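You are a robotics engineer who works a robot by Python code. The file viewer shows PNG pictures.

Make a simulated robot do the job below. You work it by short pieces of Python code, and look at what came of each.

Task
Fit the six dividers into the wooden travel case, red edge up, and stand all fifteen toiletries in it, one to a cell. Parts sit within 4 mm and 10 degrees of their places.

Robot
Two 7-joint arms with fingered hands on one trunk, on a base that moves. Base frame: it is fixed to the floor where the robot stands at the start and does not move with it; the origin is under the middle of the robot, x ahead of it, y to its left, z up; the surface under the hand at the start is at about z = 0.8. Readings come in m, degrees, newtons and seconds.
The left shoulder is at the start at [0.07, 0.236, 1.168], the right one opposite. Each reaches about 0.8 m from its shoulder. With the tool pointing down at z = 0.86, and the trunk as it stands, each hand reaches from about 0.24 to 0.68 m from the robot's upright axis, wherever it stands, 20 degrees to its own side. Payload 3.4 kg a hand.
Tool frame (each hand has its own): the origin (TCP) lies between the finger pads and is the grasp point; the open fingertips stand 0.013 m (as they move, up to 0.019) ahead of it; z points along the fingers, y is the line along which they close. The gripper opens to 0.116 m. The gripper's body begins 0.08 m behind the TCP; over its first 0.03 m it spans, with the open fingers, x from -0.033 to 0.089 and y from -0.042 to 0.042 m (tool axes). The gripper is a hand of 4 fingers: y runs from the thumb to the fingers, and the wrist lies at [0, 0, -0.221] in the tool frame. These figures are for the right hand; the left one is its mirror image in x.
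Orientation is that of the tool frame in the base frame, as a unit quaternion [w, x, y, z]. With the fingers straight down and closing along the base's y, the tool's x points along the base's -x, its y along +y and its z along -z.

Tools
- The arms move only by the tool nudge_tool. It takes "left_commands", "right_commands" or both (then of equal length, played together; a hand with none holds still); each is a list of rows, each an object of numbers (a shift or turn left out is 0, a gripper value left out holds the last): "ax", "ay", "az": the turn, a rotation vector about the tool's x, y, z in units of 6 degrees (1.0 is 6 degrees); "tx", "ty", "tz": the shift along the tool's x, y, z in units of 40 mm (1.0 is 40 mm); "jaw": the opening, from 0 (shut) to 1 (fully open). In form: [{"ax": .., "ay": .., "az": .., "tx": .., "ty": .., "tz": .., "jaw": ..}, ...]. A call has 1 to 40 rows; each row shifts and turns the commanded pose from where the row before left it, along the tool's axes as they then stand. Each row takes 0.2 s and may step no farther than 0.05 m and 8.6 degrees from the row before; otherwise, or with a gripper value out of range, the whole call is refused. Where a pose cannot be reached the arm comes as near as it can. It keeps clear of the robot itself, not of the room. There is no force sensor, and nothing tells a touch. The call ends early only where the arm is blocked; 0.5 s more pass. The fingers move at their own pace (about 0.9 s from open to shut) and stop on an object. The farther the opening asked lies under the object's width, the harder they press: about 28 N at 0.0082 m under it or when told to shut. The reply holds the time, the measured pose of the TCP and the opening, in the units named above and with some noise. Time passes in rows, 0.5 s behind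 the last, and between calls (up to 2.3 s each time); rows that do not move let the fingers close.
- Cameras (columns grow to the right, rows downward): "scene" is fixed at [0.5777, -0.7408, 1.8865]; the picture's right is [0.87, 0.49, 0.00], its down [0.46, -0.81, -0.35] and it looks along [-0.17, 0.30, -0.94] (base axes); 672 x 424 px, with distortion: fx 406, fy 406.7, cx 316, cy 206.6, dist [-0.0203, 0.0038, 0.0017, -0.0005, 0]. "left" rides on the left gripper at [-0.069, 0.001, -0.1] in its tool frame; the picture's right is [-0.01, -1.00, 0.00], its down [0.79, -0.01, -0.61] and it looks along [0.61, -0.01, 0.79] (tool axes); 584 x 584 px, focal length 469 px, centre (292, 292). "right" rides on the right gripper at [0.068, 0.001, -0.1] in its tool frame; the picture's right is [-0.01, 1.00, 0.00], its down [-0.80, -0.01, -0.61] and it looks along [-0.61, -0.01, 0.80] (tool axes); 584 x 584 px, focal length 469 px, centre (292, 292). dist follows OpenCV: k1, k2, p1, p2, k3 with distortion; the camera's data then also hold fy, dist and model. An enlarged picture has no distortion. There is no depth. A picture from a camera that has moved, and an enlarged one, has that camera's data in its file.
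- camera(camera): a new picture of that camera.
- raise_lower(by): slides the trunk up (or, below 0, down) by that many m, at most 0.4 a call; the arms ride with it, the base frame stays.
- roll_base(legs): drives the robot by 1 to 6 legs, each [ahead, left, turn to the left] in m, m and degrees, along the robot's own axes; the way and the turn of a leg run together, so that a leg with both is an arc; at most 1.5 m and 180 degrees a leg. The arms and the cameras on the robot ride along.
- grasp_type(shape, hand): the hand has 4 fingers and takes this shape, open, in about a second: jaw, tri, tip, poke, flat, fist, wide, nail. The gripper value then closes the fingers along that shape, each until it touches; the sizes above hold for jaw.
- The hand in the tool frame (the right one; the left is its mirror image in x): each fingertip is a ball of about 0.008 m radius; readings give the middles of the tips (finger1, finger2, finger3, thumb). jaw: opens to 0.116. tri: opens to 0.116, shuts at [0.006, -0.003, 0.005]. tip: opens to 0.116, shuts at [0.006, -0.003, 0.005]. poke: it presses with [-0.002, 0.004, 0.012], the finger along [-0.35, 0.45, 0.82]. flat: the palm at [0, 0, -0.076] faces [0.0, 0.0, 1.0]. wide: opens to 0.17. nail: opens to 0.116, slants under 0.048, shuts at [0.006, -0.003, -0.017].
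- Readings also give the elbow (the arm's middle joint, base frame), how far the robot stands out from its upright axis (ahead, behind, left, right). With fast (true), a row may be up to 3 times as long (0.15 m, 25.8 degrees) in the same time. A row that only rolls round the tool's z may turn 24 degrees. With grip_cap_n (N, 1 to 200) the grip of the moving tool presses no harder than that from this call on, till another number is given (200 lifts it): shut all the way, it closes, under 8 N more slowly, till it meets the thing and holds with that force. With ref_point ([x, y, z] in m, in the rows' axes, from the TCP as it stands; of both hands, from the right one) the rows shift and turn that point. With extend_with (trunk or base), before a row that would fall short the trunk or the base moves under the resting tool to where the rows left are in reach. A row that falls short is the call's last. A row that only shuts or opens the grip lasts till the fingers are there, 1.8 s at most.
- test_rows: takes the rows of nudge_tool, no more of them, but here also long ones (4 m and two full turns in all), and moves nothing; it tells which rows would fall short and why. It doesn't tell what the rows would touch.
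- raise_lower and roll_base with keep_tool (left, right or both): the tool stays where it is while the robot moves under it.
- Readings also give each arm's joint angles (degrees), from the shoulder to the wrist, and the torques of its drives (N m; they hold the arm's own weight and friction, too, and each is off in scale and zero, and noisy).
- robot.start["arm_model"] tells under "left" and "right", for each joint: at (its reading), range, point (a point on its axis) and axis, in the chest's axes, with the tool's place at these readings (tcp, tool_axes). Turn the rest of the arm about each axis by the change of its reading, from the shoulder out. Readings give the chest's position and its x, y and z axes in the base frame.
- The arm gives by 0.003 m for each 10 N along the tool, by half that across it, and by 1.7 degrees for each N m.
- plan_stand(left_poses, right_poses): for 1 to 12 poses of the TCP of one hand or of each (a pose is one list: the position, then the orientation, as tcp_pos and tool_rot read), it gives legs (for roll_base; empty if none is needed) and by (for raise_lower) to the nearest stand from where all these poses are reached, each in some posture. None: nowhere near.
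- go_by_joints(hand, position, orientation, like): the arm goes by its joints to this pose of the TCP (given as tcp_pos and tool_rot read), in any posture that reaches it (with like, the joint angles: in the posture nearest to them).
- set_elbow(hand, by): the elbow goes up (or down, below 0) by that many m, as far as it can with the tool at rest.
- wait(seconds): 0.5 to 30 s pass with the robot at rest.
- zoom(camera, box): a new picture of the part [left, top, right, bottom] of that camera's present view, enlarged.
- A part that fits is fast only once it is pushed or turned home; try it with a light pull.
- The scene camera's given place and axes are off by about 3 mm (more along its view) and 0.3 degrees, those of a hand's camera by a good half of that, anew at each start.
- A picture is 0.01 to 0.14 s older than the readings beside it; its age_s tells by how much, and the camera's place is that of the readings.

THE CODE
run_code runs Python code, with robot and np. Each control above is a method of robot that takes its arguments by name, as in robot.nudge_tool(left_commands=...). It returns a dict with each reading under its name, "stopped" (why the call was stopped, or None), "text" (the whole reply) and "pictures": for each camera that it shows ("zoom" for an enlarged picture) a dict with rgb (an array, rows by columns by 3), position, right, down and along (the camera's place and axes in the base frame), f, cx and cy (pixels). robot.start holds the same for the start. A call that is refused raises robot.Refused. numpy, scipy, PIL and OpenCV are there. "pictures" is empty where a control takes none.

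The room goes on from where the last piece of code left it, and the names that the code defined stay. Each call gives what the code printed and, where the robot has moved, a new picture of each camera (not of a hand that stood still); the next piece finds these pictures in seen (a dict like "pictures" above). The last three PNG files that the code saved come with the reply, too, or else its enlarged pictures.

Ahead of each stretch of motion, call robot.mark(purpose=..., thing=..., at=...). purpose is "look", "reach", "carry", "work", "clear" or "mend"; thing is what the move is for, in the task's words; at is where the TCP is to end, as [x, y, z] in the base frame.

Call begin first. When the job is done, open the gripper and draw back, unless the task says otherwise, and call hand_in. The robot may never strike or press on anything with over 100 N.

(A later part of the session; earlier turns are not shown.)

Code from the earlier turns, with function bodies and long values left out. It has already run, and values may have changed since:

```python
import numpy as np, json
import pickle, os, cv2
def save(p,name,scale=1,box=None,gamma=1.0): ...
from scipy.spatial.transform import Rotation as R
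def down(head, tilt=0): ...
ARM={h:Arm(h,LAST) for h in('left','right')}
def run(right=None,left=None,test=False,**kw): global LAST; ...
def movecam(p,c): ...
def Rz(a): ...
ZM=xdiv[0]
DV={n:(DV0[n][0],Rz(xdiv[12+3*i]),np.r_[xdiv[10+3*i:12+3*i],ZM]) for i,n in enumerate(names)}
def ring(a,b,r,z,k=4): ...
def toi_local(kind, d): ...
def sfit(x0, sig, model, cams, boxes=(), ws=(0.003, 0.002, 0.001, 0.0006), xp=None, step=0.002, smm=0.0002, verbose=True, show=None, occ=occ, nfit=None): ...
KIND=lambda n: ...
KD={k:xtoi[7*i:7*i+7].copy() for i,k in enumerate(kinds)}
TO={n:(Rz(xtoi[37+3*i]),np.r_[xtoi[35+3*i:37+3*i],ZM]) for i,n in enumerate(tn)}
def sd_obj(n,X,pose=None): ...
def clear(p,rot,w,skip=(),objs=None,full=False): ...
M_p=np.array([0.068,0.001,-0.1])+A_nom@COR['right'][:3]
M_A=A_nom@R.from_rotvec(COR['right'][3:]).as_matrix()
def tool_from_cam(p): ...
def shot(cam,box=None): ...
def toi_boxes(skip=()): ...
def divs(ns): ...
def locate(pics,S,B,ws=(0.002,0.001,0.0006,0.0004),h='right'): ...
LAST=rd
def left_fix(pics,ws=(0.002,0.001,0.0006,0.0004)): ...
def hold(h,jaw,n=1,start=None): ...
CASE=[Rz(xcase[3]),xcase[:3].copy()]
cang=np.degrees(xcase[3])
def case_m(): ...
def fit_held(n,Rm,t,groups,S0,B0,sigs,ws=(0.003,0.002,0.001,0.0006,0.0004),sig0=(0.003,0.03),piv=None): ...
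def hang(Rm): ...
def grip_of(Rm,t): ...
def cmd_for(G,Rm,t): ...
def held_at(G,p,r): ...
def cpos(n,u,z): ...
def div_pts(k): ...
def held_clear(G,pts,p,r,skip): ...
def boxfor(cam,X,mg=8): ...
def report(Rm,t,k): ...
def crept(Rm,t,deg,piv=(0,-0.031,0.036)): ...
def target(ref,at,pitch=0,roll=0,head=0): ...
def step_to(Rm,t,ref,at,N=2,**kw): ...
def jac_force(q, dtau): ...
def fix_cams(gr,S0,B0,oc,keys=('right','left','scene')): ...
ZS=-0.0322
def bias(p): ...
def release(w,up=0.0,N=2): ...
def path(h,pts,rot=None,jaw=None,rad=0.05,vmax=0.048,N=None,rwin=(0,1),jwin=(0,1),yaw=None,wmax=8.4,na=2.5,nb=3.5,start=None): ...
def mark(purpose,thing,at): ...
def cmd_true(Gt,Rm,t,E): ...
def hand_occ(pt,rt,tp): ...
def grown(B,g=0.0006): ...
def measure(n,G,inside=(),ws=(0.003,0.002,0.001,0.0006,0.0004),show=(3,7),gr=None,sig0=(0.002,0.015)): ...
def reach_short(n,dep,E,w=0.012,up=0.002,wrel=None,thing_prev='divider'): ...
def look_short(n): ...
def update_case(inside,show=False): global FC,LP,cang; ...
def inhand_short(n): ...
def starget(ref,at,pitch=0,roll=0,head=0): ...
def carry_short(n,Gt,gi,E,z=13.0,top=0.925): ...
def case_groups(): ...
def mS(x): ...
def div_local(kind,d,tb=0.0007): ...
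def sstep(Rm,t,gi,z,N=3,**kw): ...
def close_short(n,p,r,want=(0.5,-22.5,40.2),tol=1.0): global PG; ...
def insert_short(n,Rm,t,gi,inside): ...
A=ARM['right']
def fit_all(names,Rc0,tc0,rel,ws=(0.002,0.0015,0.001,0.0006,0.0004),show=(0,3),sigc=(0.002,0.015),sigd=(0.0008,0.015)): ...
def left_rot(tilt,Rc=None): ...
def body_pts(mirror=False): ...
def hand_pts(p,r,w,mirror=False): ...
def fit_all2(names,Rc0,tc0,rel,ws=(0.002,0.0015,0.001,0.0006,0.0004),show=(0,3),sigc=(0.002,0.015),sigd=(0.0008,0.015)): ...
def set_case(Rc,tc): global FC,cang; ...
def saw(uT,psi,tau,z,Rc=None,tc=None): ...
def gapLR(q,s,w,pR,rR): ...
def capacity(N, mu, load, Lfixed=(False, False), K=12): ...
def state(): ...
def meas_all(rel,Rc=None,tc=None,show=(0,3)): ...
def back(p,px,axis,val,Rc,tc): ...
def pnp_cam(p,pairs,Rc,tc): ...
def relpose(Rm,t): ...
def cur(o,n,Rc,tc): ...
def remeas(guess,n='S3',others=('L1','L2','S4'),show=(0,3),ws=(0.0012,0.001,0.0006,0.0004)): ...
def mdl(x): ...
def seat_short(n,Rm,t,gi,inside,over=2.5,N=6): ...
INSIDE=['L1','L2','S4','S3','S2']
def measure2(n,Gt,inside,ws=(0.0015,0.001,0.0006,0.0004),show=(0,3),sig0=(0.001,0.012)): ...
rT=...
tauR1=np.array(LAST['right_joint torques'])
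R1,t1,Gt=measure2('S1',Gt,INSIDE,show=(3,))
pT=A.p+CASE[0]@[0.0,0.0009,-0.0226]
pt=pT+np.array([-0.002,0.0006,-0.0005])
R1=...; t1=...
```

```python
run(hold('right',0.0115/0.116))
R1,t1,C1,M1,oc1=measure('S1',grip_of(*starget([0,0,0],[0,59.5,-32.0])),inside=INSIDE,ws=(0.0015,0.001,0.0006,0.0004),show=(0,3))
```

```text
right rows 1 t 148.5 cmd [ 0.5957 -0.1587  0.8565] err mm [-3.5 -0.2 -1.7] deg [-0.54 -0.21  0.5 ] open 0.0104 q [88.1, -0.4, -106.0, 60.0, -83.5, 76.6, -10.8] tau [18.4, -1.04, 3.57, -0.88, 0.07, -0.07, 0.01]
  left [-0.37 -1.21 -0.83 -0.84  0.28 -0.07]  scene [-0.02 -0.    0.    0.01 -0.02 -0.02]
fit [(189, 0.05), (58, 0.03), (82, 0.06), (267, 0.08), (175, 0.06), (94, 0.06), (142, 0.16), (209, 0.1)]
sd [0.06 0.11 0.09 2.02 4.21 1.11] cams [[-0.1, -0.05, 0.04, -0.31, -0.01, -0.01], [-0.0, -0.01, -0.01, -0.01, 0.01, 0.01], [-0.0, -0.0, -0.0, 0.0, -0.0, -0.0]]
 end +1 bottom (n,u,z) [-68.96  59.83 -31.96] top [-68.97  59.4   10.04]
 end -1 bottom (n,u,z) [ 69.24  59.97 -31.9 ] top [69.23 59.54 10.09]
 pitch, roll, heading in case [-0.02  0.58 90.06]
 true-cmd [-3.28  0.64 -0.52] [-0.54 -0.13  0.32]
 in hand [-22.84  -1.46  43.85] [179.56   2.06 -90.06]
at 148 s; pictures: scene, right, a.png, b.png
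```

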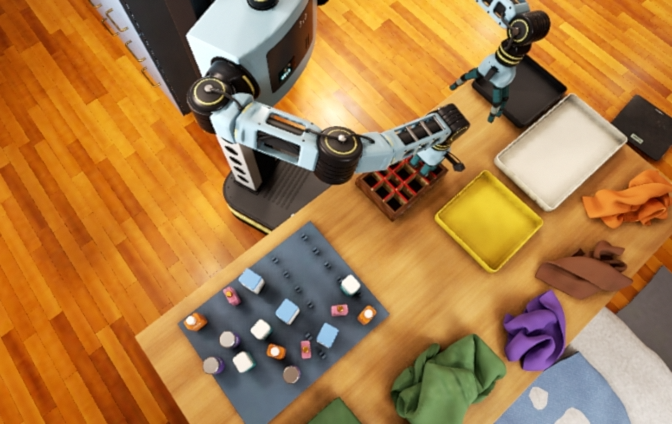

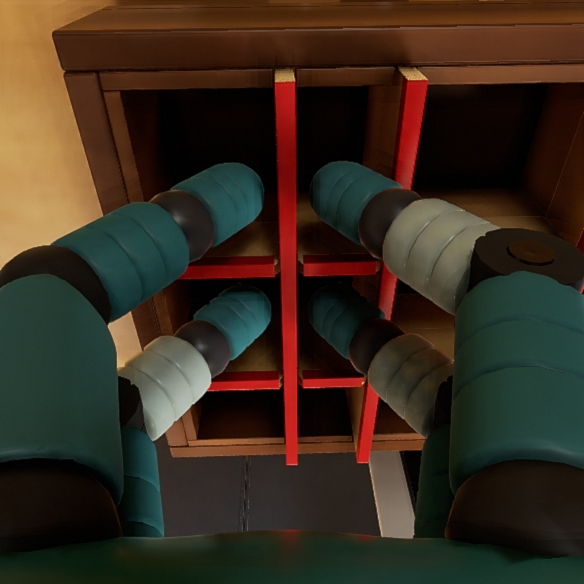

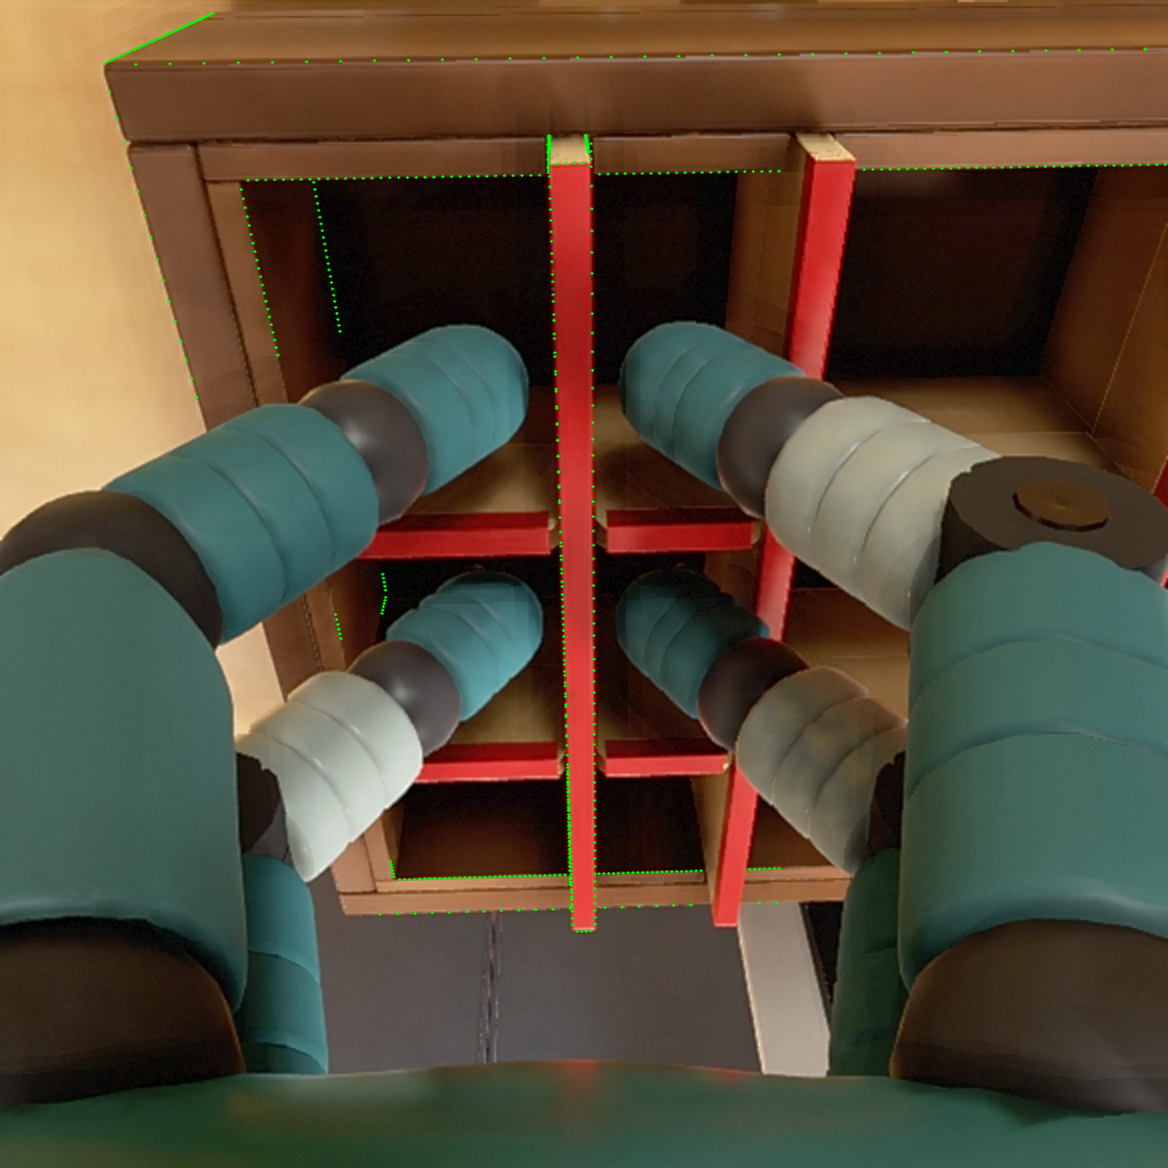

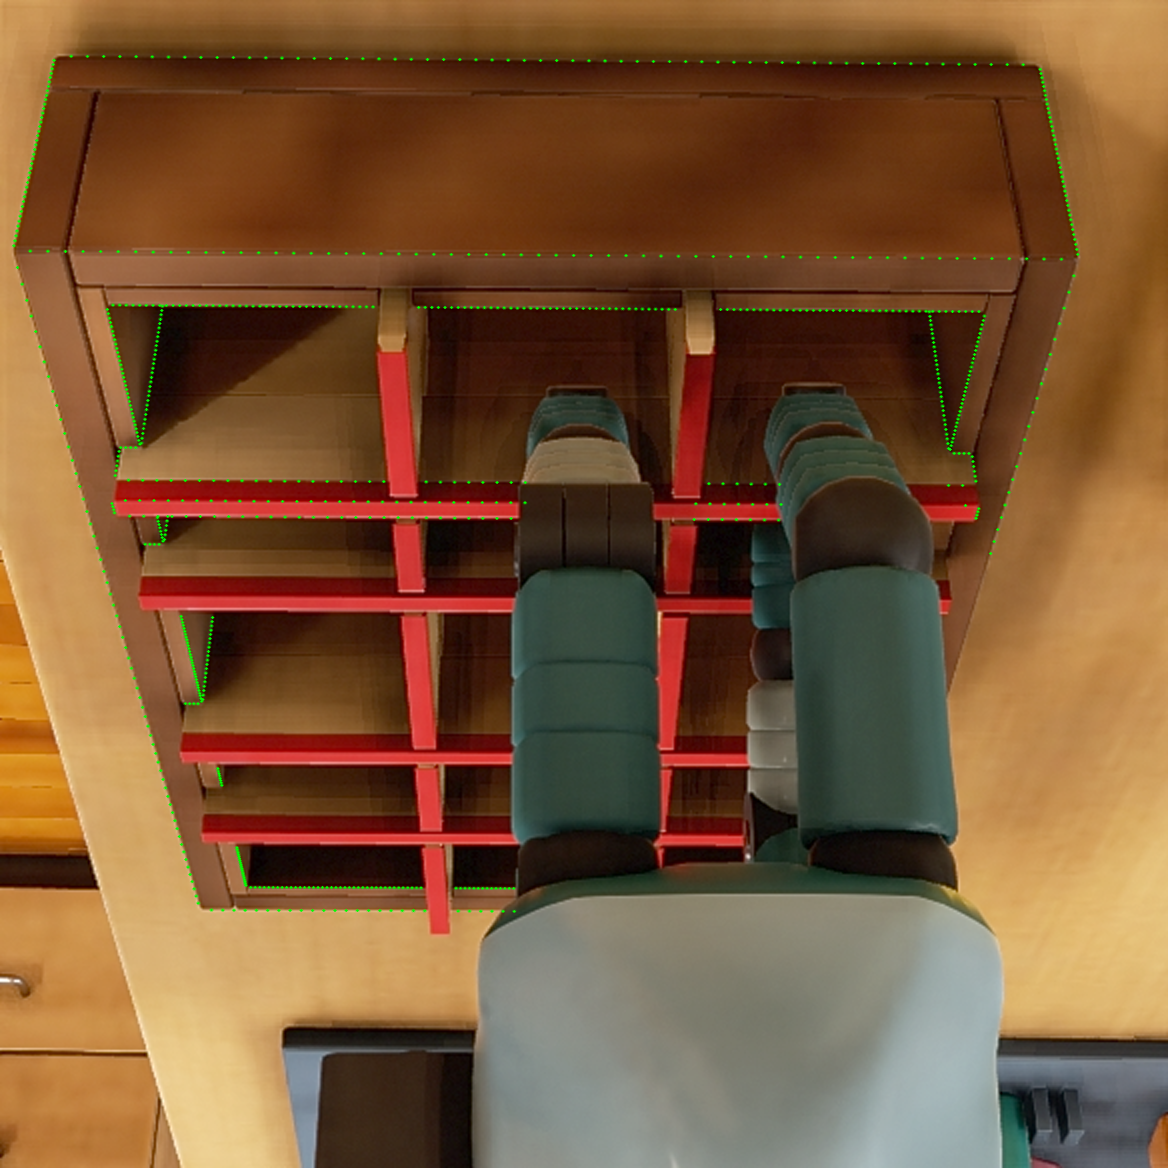

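```python
DV['S1']=('S',R1,t1); INSIDE=['L1','L2','S4','S3','S2','S1']
print(KD); print(ZM,ZS)
for n in TO: print(n,np.round(TO[n][1],4),round(np.degrees(np.arctan2(TO[n][0][1,0],TO[n][0][0,0])),1))
```

```text
{'buds': array([0.0191, 0.023 , 0.0048, 0.0762, 0.0021, 0.    , 0.    ]), 'stick': array([ 0.019 ,  0.0159,  0.0067,  0.0763,  0.0018,  0.    , -0.    ]), 'balm': array([0.019 , 0.0185, 0.    , 0.0679, 0.0016, 0.    , 0.    ]), 'orange': array([0.019 , 0.0131, 0.006 , 0.0607, 0.0022, 0.0096, 0.0769]), 'pink': array([0.019 , 0.01  , 0.0029, 0.0583, 0.0018, 0.0073, 0.0737])}
0.8095794893368353 -0.0322
buds1 [ 0.3448 -0.6695  0.8096] 87.1
buds2 [ 0.4634 -0.6899  0.8096] -6.0
buds3 [ 0.5766 -0.6905  0.8096] 1.1
stick1 [ 0.4306 -0.7582  0.8096] 79.0
stick2 [ 0.4333 -0.8408  0.8096] -25.1
stick3 [ 0.5686 -0.557   0.8096] -20.6
pink1 [ 0.3195 -0.7265  0.8096] -28.6
pink2 [ 0.5475 -0.7442  0.8096] -54.9
pink3 [ 0.5734 -0.6223  0.8096] 35.7
orange1 [ 0.2757 -0.8238  0.8096] 69.0
orange2 [ 0.4874 -0.7835  0.8096] 13.8
orange3 [ 0.6384 -0.599   0.8096] 76.0
balm1 [ 0.3737 -0.8167  0.8096] -19.3
balm2 [ 0.3731 -0.8846  0.8096] -21.0
balm3 [ 0.5454 -0.8089  0.8096] -21.1
at 148 s; pictures: none, as the robot has not moved
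```

```python
TH={'pink':0.0523,'orange':0.0542,'buds':0.0702,'stick':0.0703,'balm':0.0620}
COL={'stick':0.079,'pink':0.046,'buds':0.006,'orange':-0.037,'balm':-0.076}
def wfree(k,gap=0.0):
    a_,b_,r_=KD[k][:3]
    if k=='balm': return 2*np.sqrt((0.027+gap)**2-0.019**2)-0.016
    return 2*(b_-r_+np.sqrt((r_+0.008+gap)**2-r_**2))-0.016
def head_of(n): return np.degrees(np.arctan2(TO[n][0][1,0],TO[n][0][0,0]))
def pick_head(n):
    if KIND(n)=='balm': return 340.7
    h=head_of(n); return h+180*np.round((340.7-h)/180)
def pick_pose(n,h=None): return TO[n][1]+[0,0,TH[KIND(n)]+0.005],down(pick_head(n) if h is None else h)
print({k:[round(wfree(k,g_)*1000,1) for g_ in(0,0.002,0.005)] for k in KD})
for n in TO:
    q,s=pick_pose(n); k=KIND(n); others=[m for m in TO if m!=n]
    cl={}
    for dz in(0,0.01,0.02):
        for m,v in clear(q+[0,0,dz],s,wfree(k,0.005),objs=others,full=True).items(): cl[m]=min(cl.get(m,99),v)
    print(n,round(pick_head(n)),{m:v for m,v in cl.items() if v<12},'self',clear(q,s,wfree(k,0.005),objs=[n],full=True))
TO0={n:(TO[n][0].copy(),TO[n][1].copy()) for n in TO}
def cell_pose(k,row,z=None): return CASE[0].copy(),cpos(0.045*row,COL[k],ZS if z is None else z)
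for i,n in enumerate(TO0): TO[n]=cell_pose(KIND(n),i%3-1)
for k,before in[('pink',['pink','orange']),('orange',['pink','orange']),('buds',list(KD)),('stick',list(KD)),('balm',list(KD))]:
    n=k+'2'; objs=[m for m in TO if KIND(m) in before and m!=n]+list(DV)
    for up in(0,0.002,0.004):
        q=TO[n][1]+[0,0,TH[k]+0.005+up]; s=down(cang)
        print(k,'up',up,'grip',clear(q,s,wfree(k,-0.001),objs=objs,full=True),'release',clear(q,s,wfree(k,0.002),objs=objs,full=True))
TO.update(TO0)
```

```text
{'buds': [np.float64(44.2), np.float64(48.4), np.float64(54.7)], 'stick': [np.float64(28.6), np.float64(33.0), np.float64(39.5)], 'balm': [np.float64(22.4), np.float64(27.8), np.float64(35.5)], 'orange': [np.float64(23.5), np.float64(27.9), np.float64(34.3)], 'pink': [np.float64(19.3), np.float64(23.4), np.float64(29.5)]}
buds1 267 {} self {'buds1': 5.0}
buds2 354 {'stick1': 6.9} self {'buds2': 5.0}
buds3 361 {'pink2': 4.1} self {'buds3': 5.0}
stick1 259 {'orange2': 8.6} self {'stick1': 5.0}
stick2 335 {} self {'stick2': 5.0}
stick3 339 {} self {'stick3': 5.0}
pink1 331 {'buds1': -5.9} self {'pink1': 5.0}
pink2 305 {'buds3': -13.2, 'balm3': 5.2} self {'pink2': 5.0}
pink3 396 {'buds3': -3.2, 'stick3': -0.9} self {'pink3': 5.0}
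orange1 429 {} self {'orange1': 5.0}
orange2 374 {'stick1': 3.2, 'balm3': 3.8} self {'orange2': 5.0}
orange3 256 {'pink3': 6.7} self {'orange3': 5.0}
balm1 341 {'balm2': 7.6} self {'balm1': 5.0}
balm2 341 {'stick2': 6.7, 'balm1': 7.6} self {'balm2': 5.0}
balm3 341 {'pink2': 11.4} self {'balm3': 5.0}
pink up 0 grip {'L1': 1.8, 'S1': 1.9, 'S2': 1.9, 'L2': 2.0} release {'L1': 1.8, 'L2': 2.0, 'S1': 2.6, 'S2': 2.7}
pink up 0.002 grip {'pink1': 2.8, 'pink3': 2.8, 'L1': 3.8, 'S1': 3.8} release {'L1': 3.8, 'L2': 4.0, 'S1': 4.5, 'S2': 4.6}
pink up 0.004 grip {'pink1': 2.8, 'pink3': 2.8, 'L1': 5.8, 'S1': 5.8} release {'pink1': 5.1, 'pink3': 5.1, 'L1': 5.8, 'L2': 6.0}
orange up 0 grip {'orange3': 3.4, 'orange1': 3.4, 'L1': 3.6, 'S4': 3.8} release {'L1': 3.6, 'L2': 3.8, 'S3': 4.3, 'S4': 4.3}
orange up 0.002 grip {'orange3': 3.4, 'orange1': 3.4, 'L1': 5.6, 'S4': 5.8} release {'L1': 5.6, 'orange3': 5.7, 'orange1': 5.7, 'L2': 5.8}
orange up 0.004 grip {'orange3': 3.4, 'orange1': 3.4, 'L1': 7.6, 'S4': 7.8} release {'orange3': 5.7, 'orange1': 5.7, 'L1': 7.6, 'L2': 7.8}
buds up 0 grip {'orange2': 2.3, 'buds1': 3.1, 'buds3': 3.1, 'pink2': 4.3} release {'orange2': 1.7, 'pink2': 4.0, 'orange1': 4.5, 'orange3': 4.5}
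buds up 0.002 grip {'buds1': 3.1, 'buds3': 3.1, 'orange2': 4.2, 'pink2': 5.7} release {'orange2': 2.9, 'pink2': 4.7, 'buds1': 5.5, 'buds3': 5.5}
buds up 0.004 grip {'buds1': 3.1, 'buds3': 3.1, 'orange2': 4.6, 'pink2': 6.4} release {'orange2': 3.3, 'pink2': 5.2, 'buds1': 5.5, 'buds3': 5.5}
stick up 0 grip {'stick3': 3.4, 'stick1': 3.4, 'pink2': 4.5, 'pink3': 6.9} release {'pink2': 4.1, 'stick3': 5.8, 'stick1': 5.8, 'pink1': 6.3}
stick up 0.002 grip {'stick3': 3.4, 'stick1': 3.4, 'pink2': 5.9, 'pink3': 8.6} release {'pink2': 4.7, 'stick3': 5.8, 'stick1': 5.8, 'pink1': 8.1}
stick up 0.004 grip {'stick3': 3.4, 'stick1': 3.4, 'pink2': 6.5, 'pink3': 10.3} release {'pink2': 5.5, 'stick3': 5.8, 'stick1': 5.8, 'pink1': 9.9}
balm up 0 grip {'orange2': 1.2, 'balm1': 4.5, 'balm3': 4.5, 'orange3': 4.8} release {'orange2': -1.9, 'orange1': 2.6, 'orange3': 2.6, 'balm1': 7.0}
balm up 0.002 grip {'orange2': 2.2, 'balm1': 4.5, 'balm3': 4.5, 'orange3': 5.9} release {'orange2': -1.1, 'orange1': 3.2, 'orange3': 3.2, 'balm1': 7.0}
balm up 0.004 grip {'orange2': 3.1, 'balm1': 4.5, 'balm3': 4.5, 'orange3': 6.6} release {'orange2': 0.2, 'orange1': 4.0, 'orange3': 4.0, 'balm1': 7.0}
at 148 s; pictures: none, as the robot has not moved
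```

```python
CAPH=0.0678
for n in('pink1','pink2','pink3'):
    out=[]
    for h in range(220,450,15):
        s=down(h); q=TO[n][1]+[0,0,CAPH+0.005]-s.apply([0.019,0,0]); others=[m for m in TO if m!=n]
        c=min(min(clear(q+[0,0,dz],s,w_,objs=others)[0] for dz in(0,0.01)) for w_ in(0.025,0.0))
        out.append((h,round(c*1000),round(clear(q,s,0.025,objs=[n])[0]*1000,1)))
    print(n,round(head_of(n)%180+180),out)
for i,n in enumerate(TO0): TO[n]=cell_pose(KIND(n),i%3-1)
for n in('balm2',):
  objs=[m for m in TO if m!=n]+list(DV)
  for dh in(0,15,30,45,60,75,90):
    for roll in(0,8):
        s=R.from_rotvec(CASE[0]@[np.radians(roll),0,0])*down(cang+dh); q=TO[n][1]+[0,0,TH['balm']+0.001-(0.001 if roll else 0)]-s.apply([0,0,0.005])
        print(dh,roll,'grip',clear(q,s,wfree('balm',-0.001),objs=objs,full=True),'rel',clear(q,s,wfree('balm',0.002),objs=objs,full=True))
TO.update(TO0)
```

```text
pink1 331 [(220, -12, 1.6), (235, -11, 1.8), (250, -8, 1.8), (265, -7, 1.6), (280, -12, 2.2), (295, -12, 3.9), (310, -1, 5.2), (325, 8, 5.2), (340, 5, 5.2), (355, 4, 5.2), (370, 7, 3.6), (385, 13, 2.0), (400, 20, 1.6), (415, 26, 1.8), (430, 30, 1.8), (445, 31, 1.6)]
pink2 305 [(220, -14, 1.8), (235, -13, 1.6), (250, -10, 1.9), (265, -13, 3.5), (280, -12, 5.2), (295, -4, 5.2), (310, 5, 5.2), (325, 1, 5.2), (340, 0, 4.1), (355, 3, 2.3), (370, 4, 1.6), (385, 7, 1.8), (400, 0, 1.8), (415, -5, 1.6), (430, -3, 1.9), (445, 0, 3.5)]
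pink3 216 [(220, -2, 5.2), (235, -8, 5.2), (250, -3, 4.2), (265, 1, 2.4), (280, -2, 1.6), (295, -7, 1.8), (310, -5, 1.8), (325, 1, 1.6), (340, 8, 1.9), (355, 9, 3.4), (370, 9, 5.2), (385, 3, 5.2), (400, -6, 5.2), (415, -8, 5.2), (430, -8, 4.2), (445, -3, 2.4)]
0 0 grip {'orange2': 1.9, 'balm1': 4.5, 'balm3': 4.5, 'orange3': 5.3} rel {'orange2': -1.6, 'orange1': 2.9, 'orange3': 2.9, 'balm1': 7.0}
0 8 grip {'orange2': 2.6, 'balm1': 4.4, 'balm3': 4.4, 'orange1': 6.1} rel {'orange2': -0.3, 'orange1': 3.7, 'orange3': 3.7, 'balm1': 6.9}
15 0 grip {'orange2': -4.2, 'balm1': -1.7, 'balm3': -1.7, 'orange1': 6.8} rel {'orange2': -5.8, 'balm1': -0.4, 'balm3': -0.4, 'orange1': 3.7}
15 8 grip {'balm1': -1.8, 'balm3': -1.8, 'orange2': -1.6, 'orange3': 7.7} rel {'orange2': -3.2, 'balm1': -0.5, 'balm3': -0.5, 'orange1': 4.5}
30 0 grip {'orange2': -8.9, 'balm1': -7.2, 'balm3': -7.2, 'orange1': 9.6} rel {'orange2': -11.5, 'balm1': -7.2, 'balm3': -7.2, 'orange1': 6.9}
30 8 grip {'balm1': -7.4, 'balm3': -7.2, 'orange2': -6.2, 'L2': 10.7} rel {'orange2': -8.8, 'balm1': -7.2, 'balm3': -7.2, 'orange1': 9.1}
45 0 grip {'orange2': -8.9, 'balm1': -8.5, 'balm3': -8.5, 'L1': 12.4} rel {'balm1': -10.8, 'balm3': -10.8, 'orange2': -9.6, 'L1': 12.8}
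45 8 grip {'balm3': -9.7, 'balm1': -9.4, 'orange2': -6.9, 'L1': 11.3} rel {'balm1': -10.8, 'balm3': -10.8, 'orange2': -8.2, 'L2': 11.7}
60 0 grip {'balm1': -8.1, 'balm3': -8.1, 'orange2': -5.3, 'orange1': 11.6} rel {'balm1': -9.5, 'balm3': -9.5, 'orange2': -5.7, 'orange1': 8.2}
60 8 grip {'balm3': -8.4, 'balm1': -8.4, 'orange2': -2.9, 'L1': 10.3} rel {'balm1': -10.0, 'balm3': -9.6, 'orange2': -2.9, 'orange1': 9.9}
75 0 grip {'orange2': -3.9, 'balm1': -3.3, 'balm3': -3.3, 'orange1': 6.8} rel {'balm1': -6.7, 'balm3': -6.7, 'orange2': -4.2, 'orange1': 3.7}
75 8 grip {'balm1': -4.1, 'balm3': -3.4, 'orange2': -2.1, 'orange3': 7.4} rel {'balm1': -7.2, 'balm3': -6.8, 'orange2': -2.2, 'orange1': 4.9}
90 0 grip {'orange2': 0.4, 'balm1': 3.0, 'balm3': 3.0, 'orange3': 5.3} rel {'balm1': 0.5, 'balm3': 0.5, 'orange2': 2.2, 'orange1': 2.9}
90 8 grip {'orange2': 1.2, 'balm1': 2.5, 'balm3': 2.5, 'orange3': 6.2} rel {'balm3': 0.2, 'balm1': 0.2, 'orange2': 2.9, 'orange1': 3.6}
at 148 s; pictures: none, as the robot has not moved
```

```python
from scipy.spatial.transform import Slerp
PLACED=[]; MODE={}
def grasp(n,h,mode):
    k=KIND(n); s=down(h)
    if mode=='cap': return TO[n][1]+[0,0,{'pink':0.0678,'orange':0.0705}[k]+0.005]-s.apply([0.019,0,0]),s
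    return TO[n][1]+[0,0,TH[k]+0.005],s
def wopen(n,mode,gap): return 2*(KD[KIND(n)][5]+gap) if mode=='cap' else wfree(KIND(n),gap)
def swept(pr,start=None,tau=0.12,sub=4):
    A=ARM['right']; st=(A.p,A.r,A.jaw) if start is None else start; seq=[st]+list(pr)+[pr[-1]]*2
    P=np.array([x[0] for x in seq]); J=np.array([x[2] for x in seq])*0.116; T=np.arange(len(seq)); tt=np.arange(0,len(seq)-1+1e-9,1/sub)
    Pi=np.array([np.interp(tt,T,P[:,k]) for k in range(3)]).T; Ji=np.interp(tt,T,J); sl=Slerp(T,R.concatenate([x[1] for x in seq]))
    al=1-np.exp(-0.2/sub/tau); Pf=Pi.copy(); tf=tt.copy(); Jf=Ji.copy()
    for i in range(1,len(tt)):
        Pf[i]=Pf[i-1]+al*(Pi[i]-Pf[i-1]); tf[i]=tf[i-1]+al*(tt[i]-tf[i-1]); Jf[i]=Jf[i-1]+np.clip(al*(Ji[i]-Jf[i-1]),-0.02/sub,0.02/sub)
    return [(t_,p_,sl(t_),w_) for t_,p_,w_ in zip(tt,Pi,Ji)],[(t_,p_,sl(min(u_,T[-1])),w_) for t_,p_,u_,w_ in zip(tt,Pf,tf,Jf)]
def sweep_clear(pr,E0,E1,start=None,skip=(),G=None,held=None):
    out=np.full(len(pr)+3,999.); who=['']*len(out); pts=None
    if held is not None: pts=toi_pts(KIND(held))
    for tr in swept(pr,start):
        for t_,q,s,w_ in tr:
            f=min(t_/len(pr),1); q=q+(1-f)*np.array(E0)+f*np.array(E1); i=int(np.ceil(t_-1e-9))
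            near=[m for m in list(DV)+list(TO) if m not in skip and m!=held and np.linalg.norm(((DV[m][2] if m in DV else TO[m][1])-q)[:2])<0.2]
            if not near: continue
            c,m=clear(q,s,round(w_,3),objs=near); c*=1000
            if pts is not None:
                Rm,t=held_at(G,q,s); X=pts@Rm.T+t
                for m2 in near:
                    c2=sd_obj(m2,X).min()*1000
                    if c2<c: c,m=c2,'*'+m2
            if c<out[i]: out[i],who[i]=c,m
    return out,who
def toi_pts(k):
    a_,b_,r_,h_=KD[k][:4]
    if k=='balm': b_=a_; r_=a_*0.999
    o=ring(a_,b_,r_,0,5); o=np.concatenate([np.linspace(o[i],o[(i+1)%len(o)],max(1,int(np.linalg.norm(o[i]-o[(i+1)%len(o)])/0.003)),endpoint=False) for i in range(len(o))])
    return np.concatenate([o+[0,0,z] for z in(0,0.01,0.025,0.04,h_)]+[o*0.5,[[0,0,0]]])
EM=np.array([-0.0015,-0.0002,0.0003])
def plan_reach(n,h,mode,gap=0.005,z1=0.918,z2=0.925,rad=None,E=None,start=None,jwin=(0.15,0.45),shift=(0,0,0),nb=6,na=2.5):
    A=ARM['right']; E=EM if E is None else np.array(E); g,s=grasp(n,h,mode); g=g+shift; gc=g-E; rot=R.from_rotvec(np.radians([0.1,-0.05,-0.1]))*s
    st=(A.p,A.r,A.jaw) if start is None else start; x0=st[1].apply([1,0,0]); h0=(np.degrees(np.arctan2(x0[1],x0[0]))-143)%360+143
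    rad=rad or [(max(z1-st[0][2]-0.014,0.008),0.05),(0.05,max(z2-gc[2]-0.022,0.008))]
    pr=path('right',[np.r_[st[0][:2],z1],np.r_[gc[:2],z2],gc],rot,jaw=(wopen(n,mode,gap)+0.0005)/0.116,rad=rad,rwin=(0.08,0.78),jwin=jwin,start=st,nb=nb,na=na,yaw=h-h0)
    c,who=sweep_clear(pr,[-0.002,0.0005,0],E,start=st)
    print(n,len(pr),'rows; clearance',[(i,round(v,1),w_) for i,(v,w_) in enumerate(zip(c,who)) if v<12]); return pr,g,c
pr,g,c=plan_reach('pink2',310,'cap'); run(pr,test=True)
```

```text
pink2 18 rows; clearance [(0, np.float64(-0.3), 'S2'), (1, np.float64(0.2), 'S2'), (2, np.float64(4.4), 'S2'), (16, np.float64(8.5), 'pink2'), (17, np.float64(5.1), 'pink2'), (18, np.float64(4.9), 'pink2'), (19, np.float64(5.1), 'pink2'), (20, np.float64(5.1), 'pink2')]
every row is in reach
right fingertips at the last pose, as now bent (base frame): [[0.538, -0.753, 0.877], [0.513, -0.723, 0.877], [0.533, -0.707, 0.877], [0.558, -0.735, 0.877]]
at 148 s; pictures: scene
```

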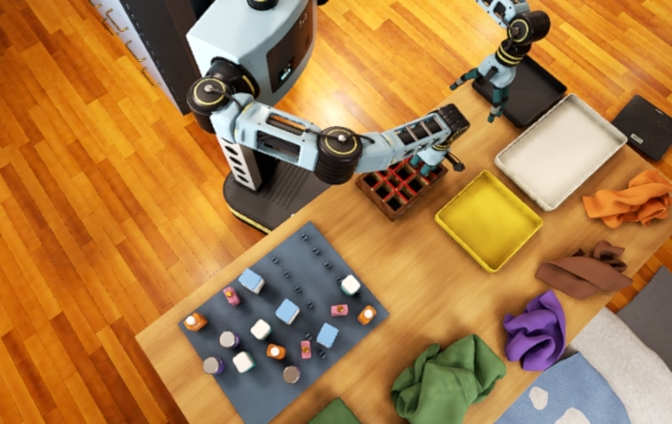

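```python
TL={k:toi_local(k,KD[k]) for k in KD}
def parts_of(n,Rm,t): return [(V@Rm.T+t,n,i>0) for i,V in enumerate(TL[KIND(n)])]
def tile(ims,w=584):
    ims=[cv2.resize(i,(w,int(w*i.shape[0]/i.shape[1])),interpolation=cv2.INTER_AREA) for i in ims]; H=max(i.shape[0] for i in ims)
    return np.concatenate([np.pad(i,((0,H-i.shape[0]),(0,0),(0,0))) for i in ims],1)
def look_toi(n,mode,show=True):
    A=ARM['right']; pics=[shot('right'),shot('right',[172,60,412,300] if mode=='cap' else [142,80,442,380])]
    near=sorted([m for m in TO if m!=n and m not in PLACED and np.linalg.norm(TO[m][1]-TO[n][1])<0.14],key=lambda m:np.linalg.norm(TO[m][1]-TO[n][1]))
    R0,t0=TO[n]; pose=lambda x:(R0@Rz(x[8]),t0+[x[6],x[7],0]); rest=[q for m in near for q in parts_of(m,*TO[m])]
    x,sd,ims=sfit(np.zeros(9),[.0012]*3+[.002]*3+[.0007,.0007,.015 if KIND(n)!='balm' else 1e-4],lambda x:parts_of(n,*pose(x))+rest,lambda x:[movecam(p,x[:6]) for p in pics],ws=(0.003,0.002,0.001,0.0006),show=[0,1] if show else None)
    p,r=tool_from_cam(movecam(pics[0],x[:6])); TO[n]=pose(x); Gt=(r.inv()*R.from_matrix(TO[n][0]),r.inv().apply(TO[n][1]-p))
    print('cam',np.round(x[:6]*1000,1),'obj',np.round(x[6:8]*1000,2),round(np.degrees(x[8]),2),'true-cmd',np.round((p-A.p)*1000,1),'in hand',np.round(Gt[1]*1000,1),np.round(Gt[0].as_euler('xyz',degrees=True),1),clear(p,r,round(LAST['right_opening'],3),full=True))
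    if show: save(tile(ims,700),'a')
    return p,r,Gt
n='pink3'; pr,g,c=plan_reach(n,365,'cap')
if c[3:].min()>3:
    mark('reach','toiletry (pink bottle)',g); run(pr); p,r,Gt=look_toi(n,'cap')
```

```text
pink3 16 rows; clearance [(0, np.float64(-0.3), 'S2'), (1, np.float64(0.2), 'S2'), (2, np.float64(4.4), 'S2'), (14, np.float64(8.3), 'pink3'), (15, np.float64(5.0), 'pink3'), (16, np.float64(4.6), 'pink3'), (17, np.float64(4.6), 'pink3'), (18, np.float64(4.6), 'pink3')]
right rows 16 t 152.9 cmd [ 0.556  -0.6237  0.8821] err mm [-1.  -0.5  0.4] deg [-0.1  -0.06  0.37] open 0.0243 q [94.8, 72.1, -107.3, 88.2, -88.2, 77.1, -79.3] tau [12.73, -1.54, 4.61, -0.44, 0.18, -0.02, 0.05]
fit [(203, 0.05), (81, 0.05)]
cam [-0.8  2.1  0.5  0.2  0.6 -0.2] obj [ 0.13 -0.13] -0.13 true-cmd [-1.1 -0.8  1.8] in hand [18.7 -0.6 74.3] [-179.9   -0.   -30.5] {'pink3': 4.2, 'buds3': 9.8, 'stick3': 11.6, 'orange3': 43.7}
at 153 s; pictures: scene, right, a.png
```

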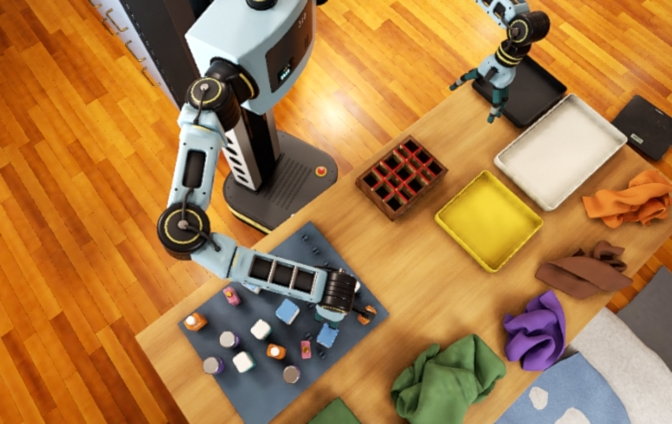

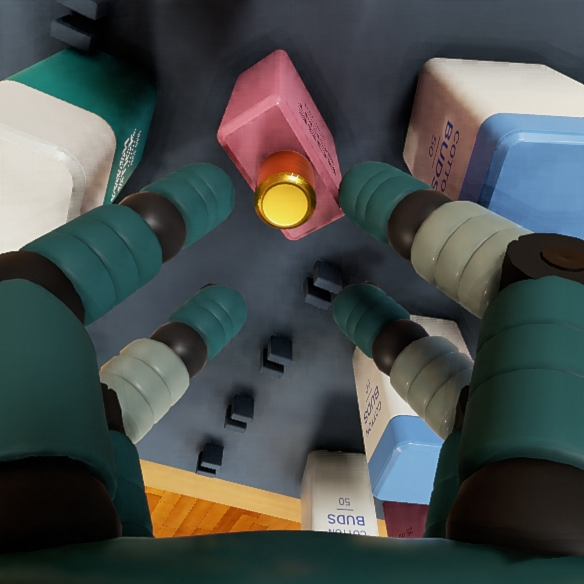

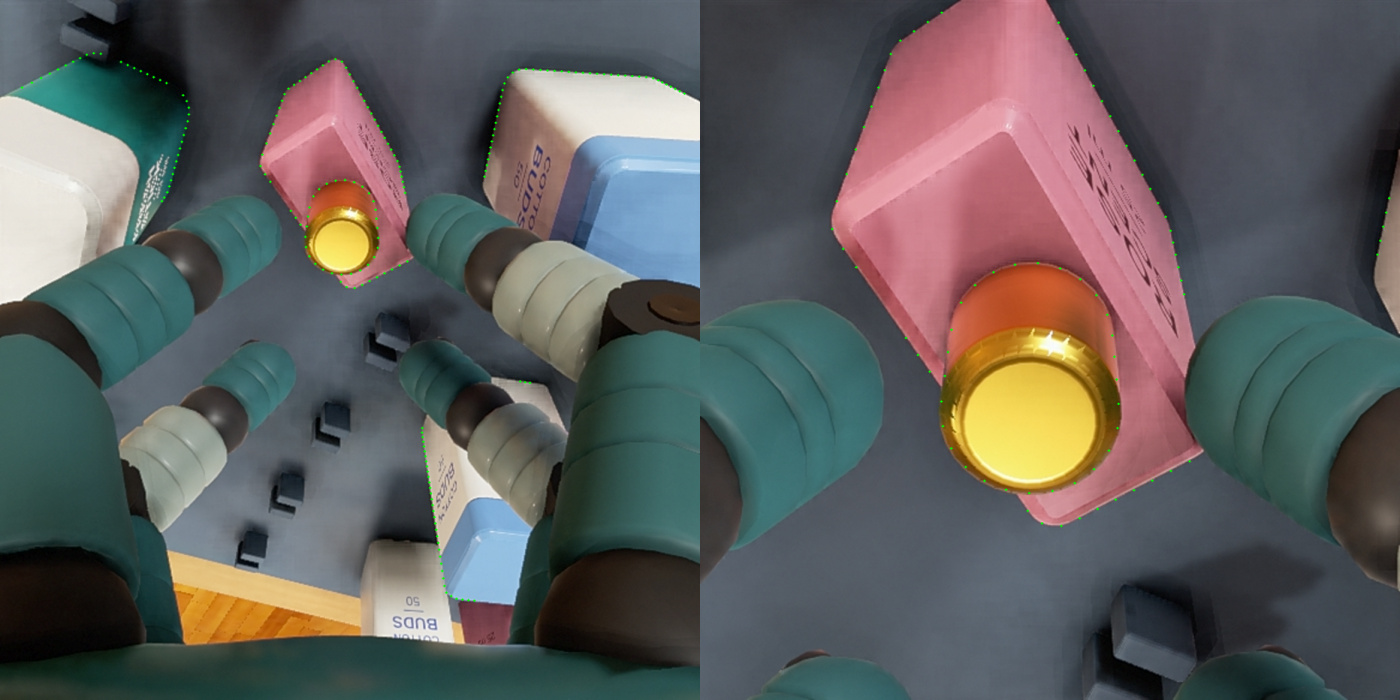

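```python
def inhand(n,Gt,mode,show='a',ws=(0.002,0.0012,0.0008,0.0005),sig=(0.001,0.02)):
    # pose of the held thing in the tool frame, from the hand camera alone
    A=ARM['right']; p,r=A.p,A.r; Ac=r.as_matrix()@M_A; pics=[shot('right'),shot('right',[172,60,412,300] if mode=='cap' else [142,80,442,380])]
    pics=[{**q,'position':p+r.apply(M_p),'right':Ac[:,0],'down':Ac[:,1],'along':Ac[:,2]} for q in pics]
    Rm,t=held_at(Gt,p,r); piv=np.array([0,0,0.06])
    def pose(x): R2=Rm@R.from_rotvec(x[3:6]).as_matrix(); return R2,t+Rm@x[:3]+Rm@piv-R2@piv
    x,sd,ims=sfit(np.zeros(6),[sig[0]]*3+[sig[1]]*2+[sig[1]*2 if KIND(n)!='balm' else 1e-4],lambda x:parts_of(n,*pose(x)),lambda x:pics,ws=ws,show=[0,1] if show else None,step=0.0015)
    G=grip_of(*pose(x)); print(' in hand',np.round(G[1]*1000,1),np.round(G[0].as_euler('xyz',degrees=True),1),'sd',np.round(sd*1000,1))
    if show: save(tile(ims,700),show)
    return G
def close_toi(n,Gt,mode,tol=(1.2,1.0,1.0)):
    A=ARM['right']; k=KIND(n)
    want=np.array([19,0,{'pink':67.8,'orange':70.5}[k]+5]) if mode=='cap' else np.array([0,0,TH[k]*1000+5])
    e=Gt[1]*1000-want; e[np.abs(e)<tol]=0; d=A.r.apply(e)/1000
    mark('reach','toiletry (%s)'%NAME[k],A.p+d)
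    run(([(A.p+d,A.r,wopen(n,mode,0.0015)/0.116)] if np.any(e) else [])+[(A.p+d,A.r,0.0)],grip_cap_n=16)
    t=Gt[1]-e/1000; t[1]=0
    if mode!='cap': t[0]=0
    print(LAST['right_fingertips']); return inhand(n,(Gt[0],t),mode)
NAME={'pink':'pink bottle','orange':'sun lotion','buds':'cotton buds','stick':'deodorant stick','balm':'balm jar'}
Gt=close_toi(n,Gt,'cap')
```

```text
right rows 2 t 154.1 cmd [ 0.556  -0.6237  0.8805] err mm [-1.6  0.3  0.2] deg [-0.1  -0.06  0.37] open 0.0095 q [94.6, 72.2, -107.4, 88.4, -88.3, 76.8, -79.2] tau [11.57, -1.48, 4.25, -0.57, 0.12, -0.08, -0.02]
[[0.0191, 0.0161, 0.0053], [-0.0185, 0.0072, 0.0055], [-0.0191, -0.0082, 0.0035], [0.0183, -0.0153, 0.0038]]
fit [(92, 0.03), (81, 0.02)]
 in hand [19.1  0.3 72.6] [-179.3   -0.1  -30.7] sd [0.2 0.1 0.4 2.4 3.3 6.8]
at 154 s; pictures: scene, right, a.png
```

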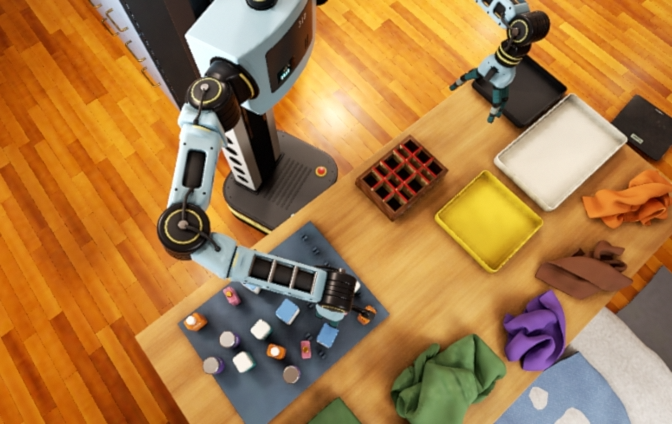

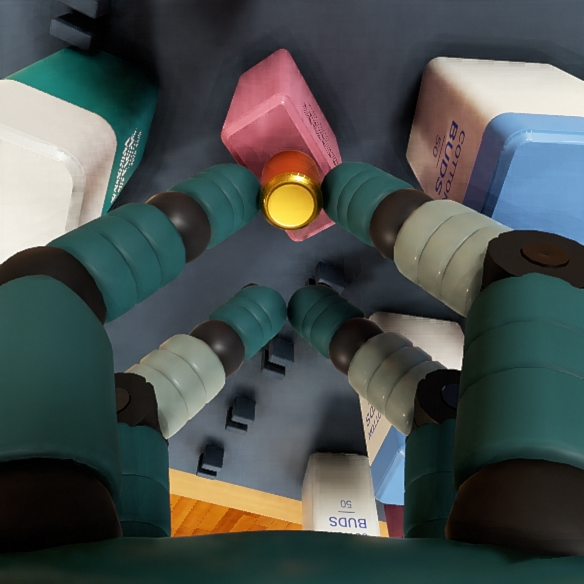

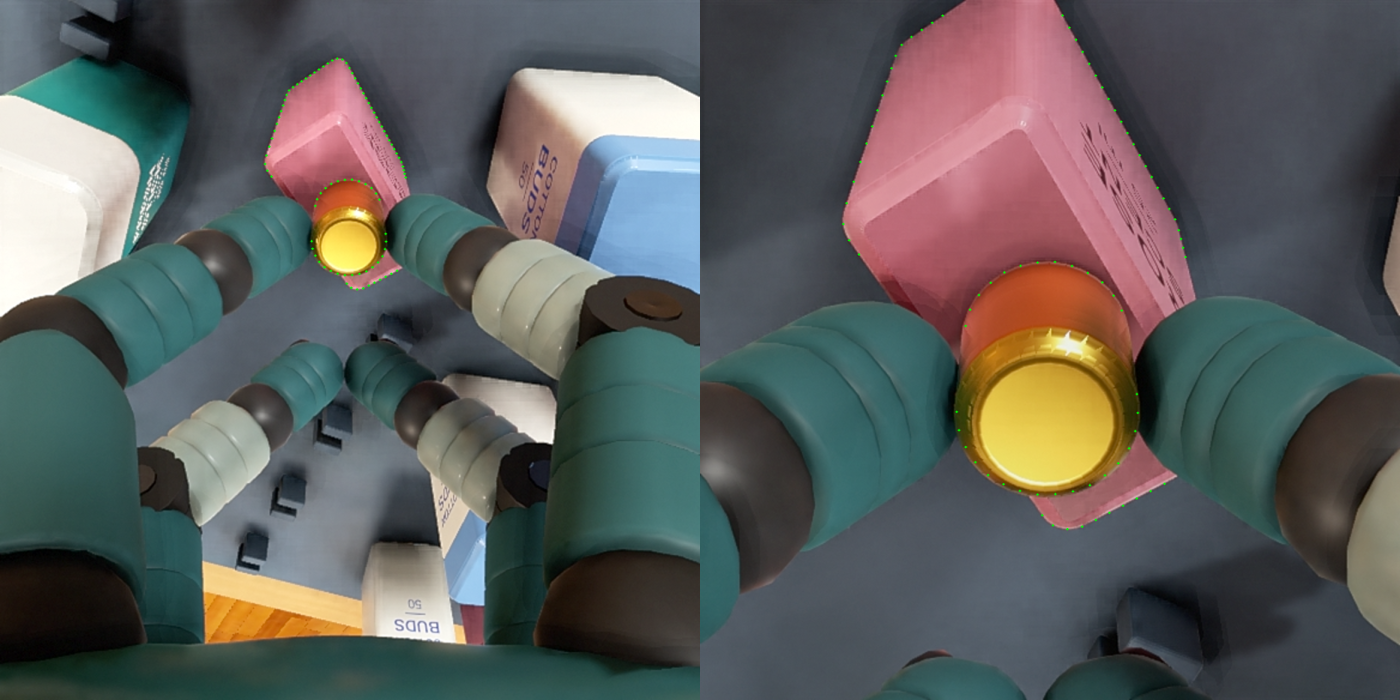

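```python
rd=robot.camera(camera='right'); print(rd['text'])
```

```text
taken
at 154 s; pictures: none, as the robot has not moved
```

```python
LAST=robot.wait(seconds=0.5); print(LAST['right_opening'],LAST['right_fingertips']); save(shot('right',[230,140,350,260])['rgb'],'a',1,gamma=0.7)
```

```text
0.0072 [[0.019, 0.0131, 0.0041], [-0.0192, 0.0049, 0.0041], [-0.019, -0.0052, 0.0036], [0.019, -0.0125, 0.0041]]
at 155 s; pictures: scene, a.png
```

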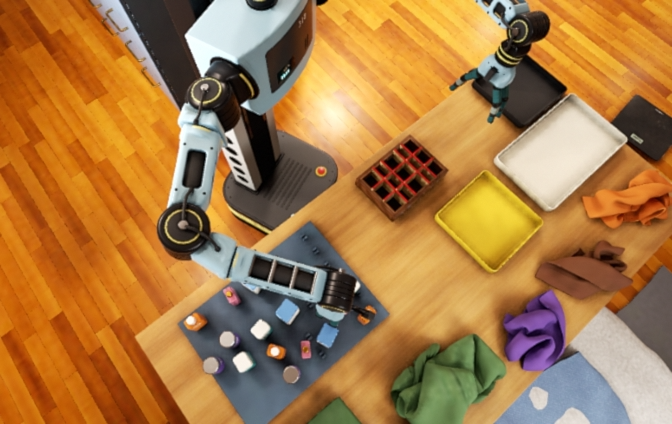

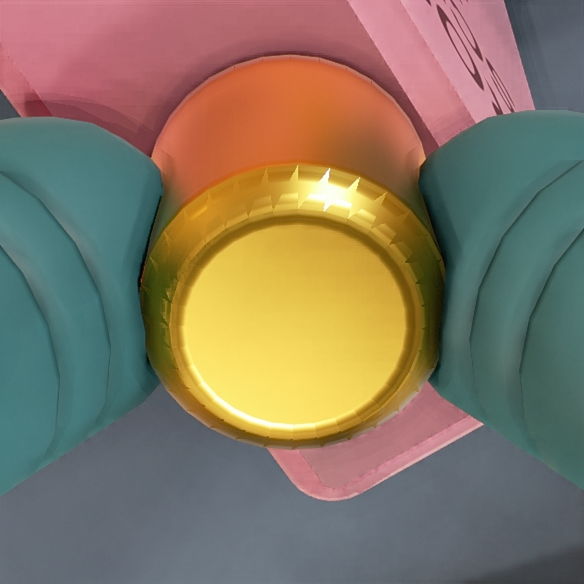

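```python
Gt=inhand(n,Gt,'cap',show=None)
EC=(np.array([-0.0015,0.0012,-0.001]),R.from_rotvec(np.radians([-0.3,0.03,0.1])))
def hd(r):
    x0=r.apply([1,0,0]); return (np.degrees(np.arctan2(x0[1],x0[0]))-143)%360+143
def cell_target(n,row,z,Gt,want=340.7,dn=0,du=0):
    best=None
    if KIND(n)=='balm':
        r0=down(want); ang=np.arctan2(*(r0*Gt[0]).as_matrix()[[1,0],0]); return Rz(ang-np.radians(cang))@CASE[0],cpos(0.045*row+dn/1000,COL['balm']+du/1000,z/1000)
    for k in(0,1):
        Rm=CASE[0]@Rz(np.pi*k); h=hd(R.from_matrix(Rm)*Gt[0].inv())
        if best is None or abs(h-want)<best[0]: best=(abs(h-want),Rm)
    return best[1],cpos(0.045*row+dn/1000,COL[KIND(n)]+du/1000,z/1000)
def plan_carry(n,Gt,row,want=340.7,z=14.5,E=None,need=7.0):
    A=ARM['right']; E=EC if E is None else E; pT,rT=cmd_true(Gt,*cell_target(n,row,z,Gt,want),E); dz=Gt[1][2]; best=None
    e0=np.array(LAST['right_tcp_pos'])-A.p; c0=None
    for zb1,zb2,r1,r2 in[(0.885,0.885,(0.05,0.06),(0.06,0.02)),(0.900,0.885,(0.04,0.05),(0.06,0.02)),(0.900,0.905,(0.04,0.05),(0.05,0.025)),(0.908,0.908,(0.03,0.04),(0.04,0.02)),(0.915,0.915,(0.025,0.035),(0.03,0.02)),(0.925,0.925,(0.025,0.03),(0.025,0.025))]:
        pr=path('right',[np.r_[A.p[:2],zb1+dz],np.r_[pT[:2],zb2+dz],pT],rT,rad=[r1,r2],rwin=(0.2,0.82),na=3,nb=5.5,yaw=hd(rT)-hd(A.r),jaw=0.0)
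        sim=[(q,s,LAST['right_opening']/0.116+(0.06 if MODE[n]=='cap' else 0)) for q,s,j in pr]
        c,who=sweep_clear(sim,e0,E[0],start=(A.p,A.r,sim[0][2]),G=Gt,held=n)
        lim=np.full(len(c),need); lim[:5]=np.minimum(need,c[0]-1.5); lim[-7:]=np.minimum(need,np.minimum(c[-1],5.5)-1.0)
        if np.all(c>=lim): break
    print(n,len(pr),'rows, heading',round(hd(A.r)),'->',round(hd(rT)),'top',zb1,zb2,'ok',np.all(c>=lim),[(i,round(float(v),1),w_) for i,(v,w_) in enumerate(zip(c,who)) if v<10]); return pr,pT,np.all(c>=lim)
MODE[n]='cap'; pr,pT,ok=plan_carry(n,Gt,1); run(pr,test=True)
```

```text
fit [(75, 0.03), (65, 0.02)]
 in hand [18.8 -1.  71.9] [-178.5    0.2  -31.9] sd [0.2 0.2 0.4 2.7 3.2 6.6]
pink3 17 rows, heading 365 -> 309 top 0.908 0.908 ok True [(16, 8.7, '*S1'), (17, 4.3, '*S1'), (18, 4.3, '*S1'), (19, 4.3, '*S1')]
every row is in reach
right fingertips at the last pose, as now bent (base frame): [[0.598, -0.186, 0.926], [0.58, -0.152, 0.926], [0.589, -0.145, 0.925], [0.617, -0.171, 0.926]]
at 155 s; pictures: scene, 838_zoom.png
```

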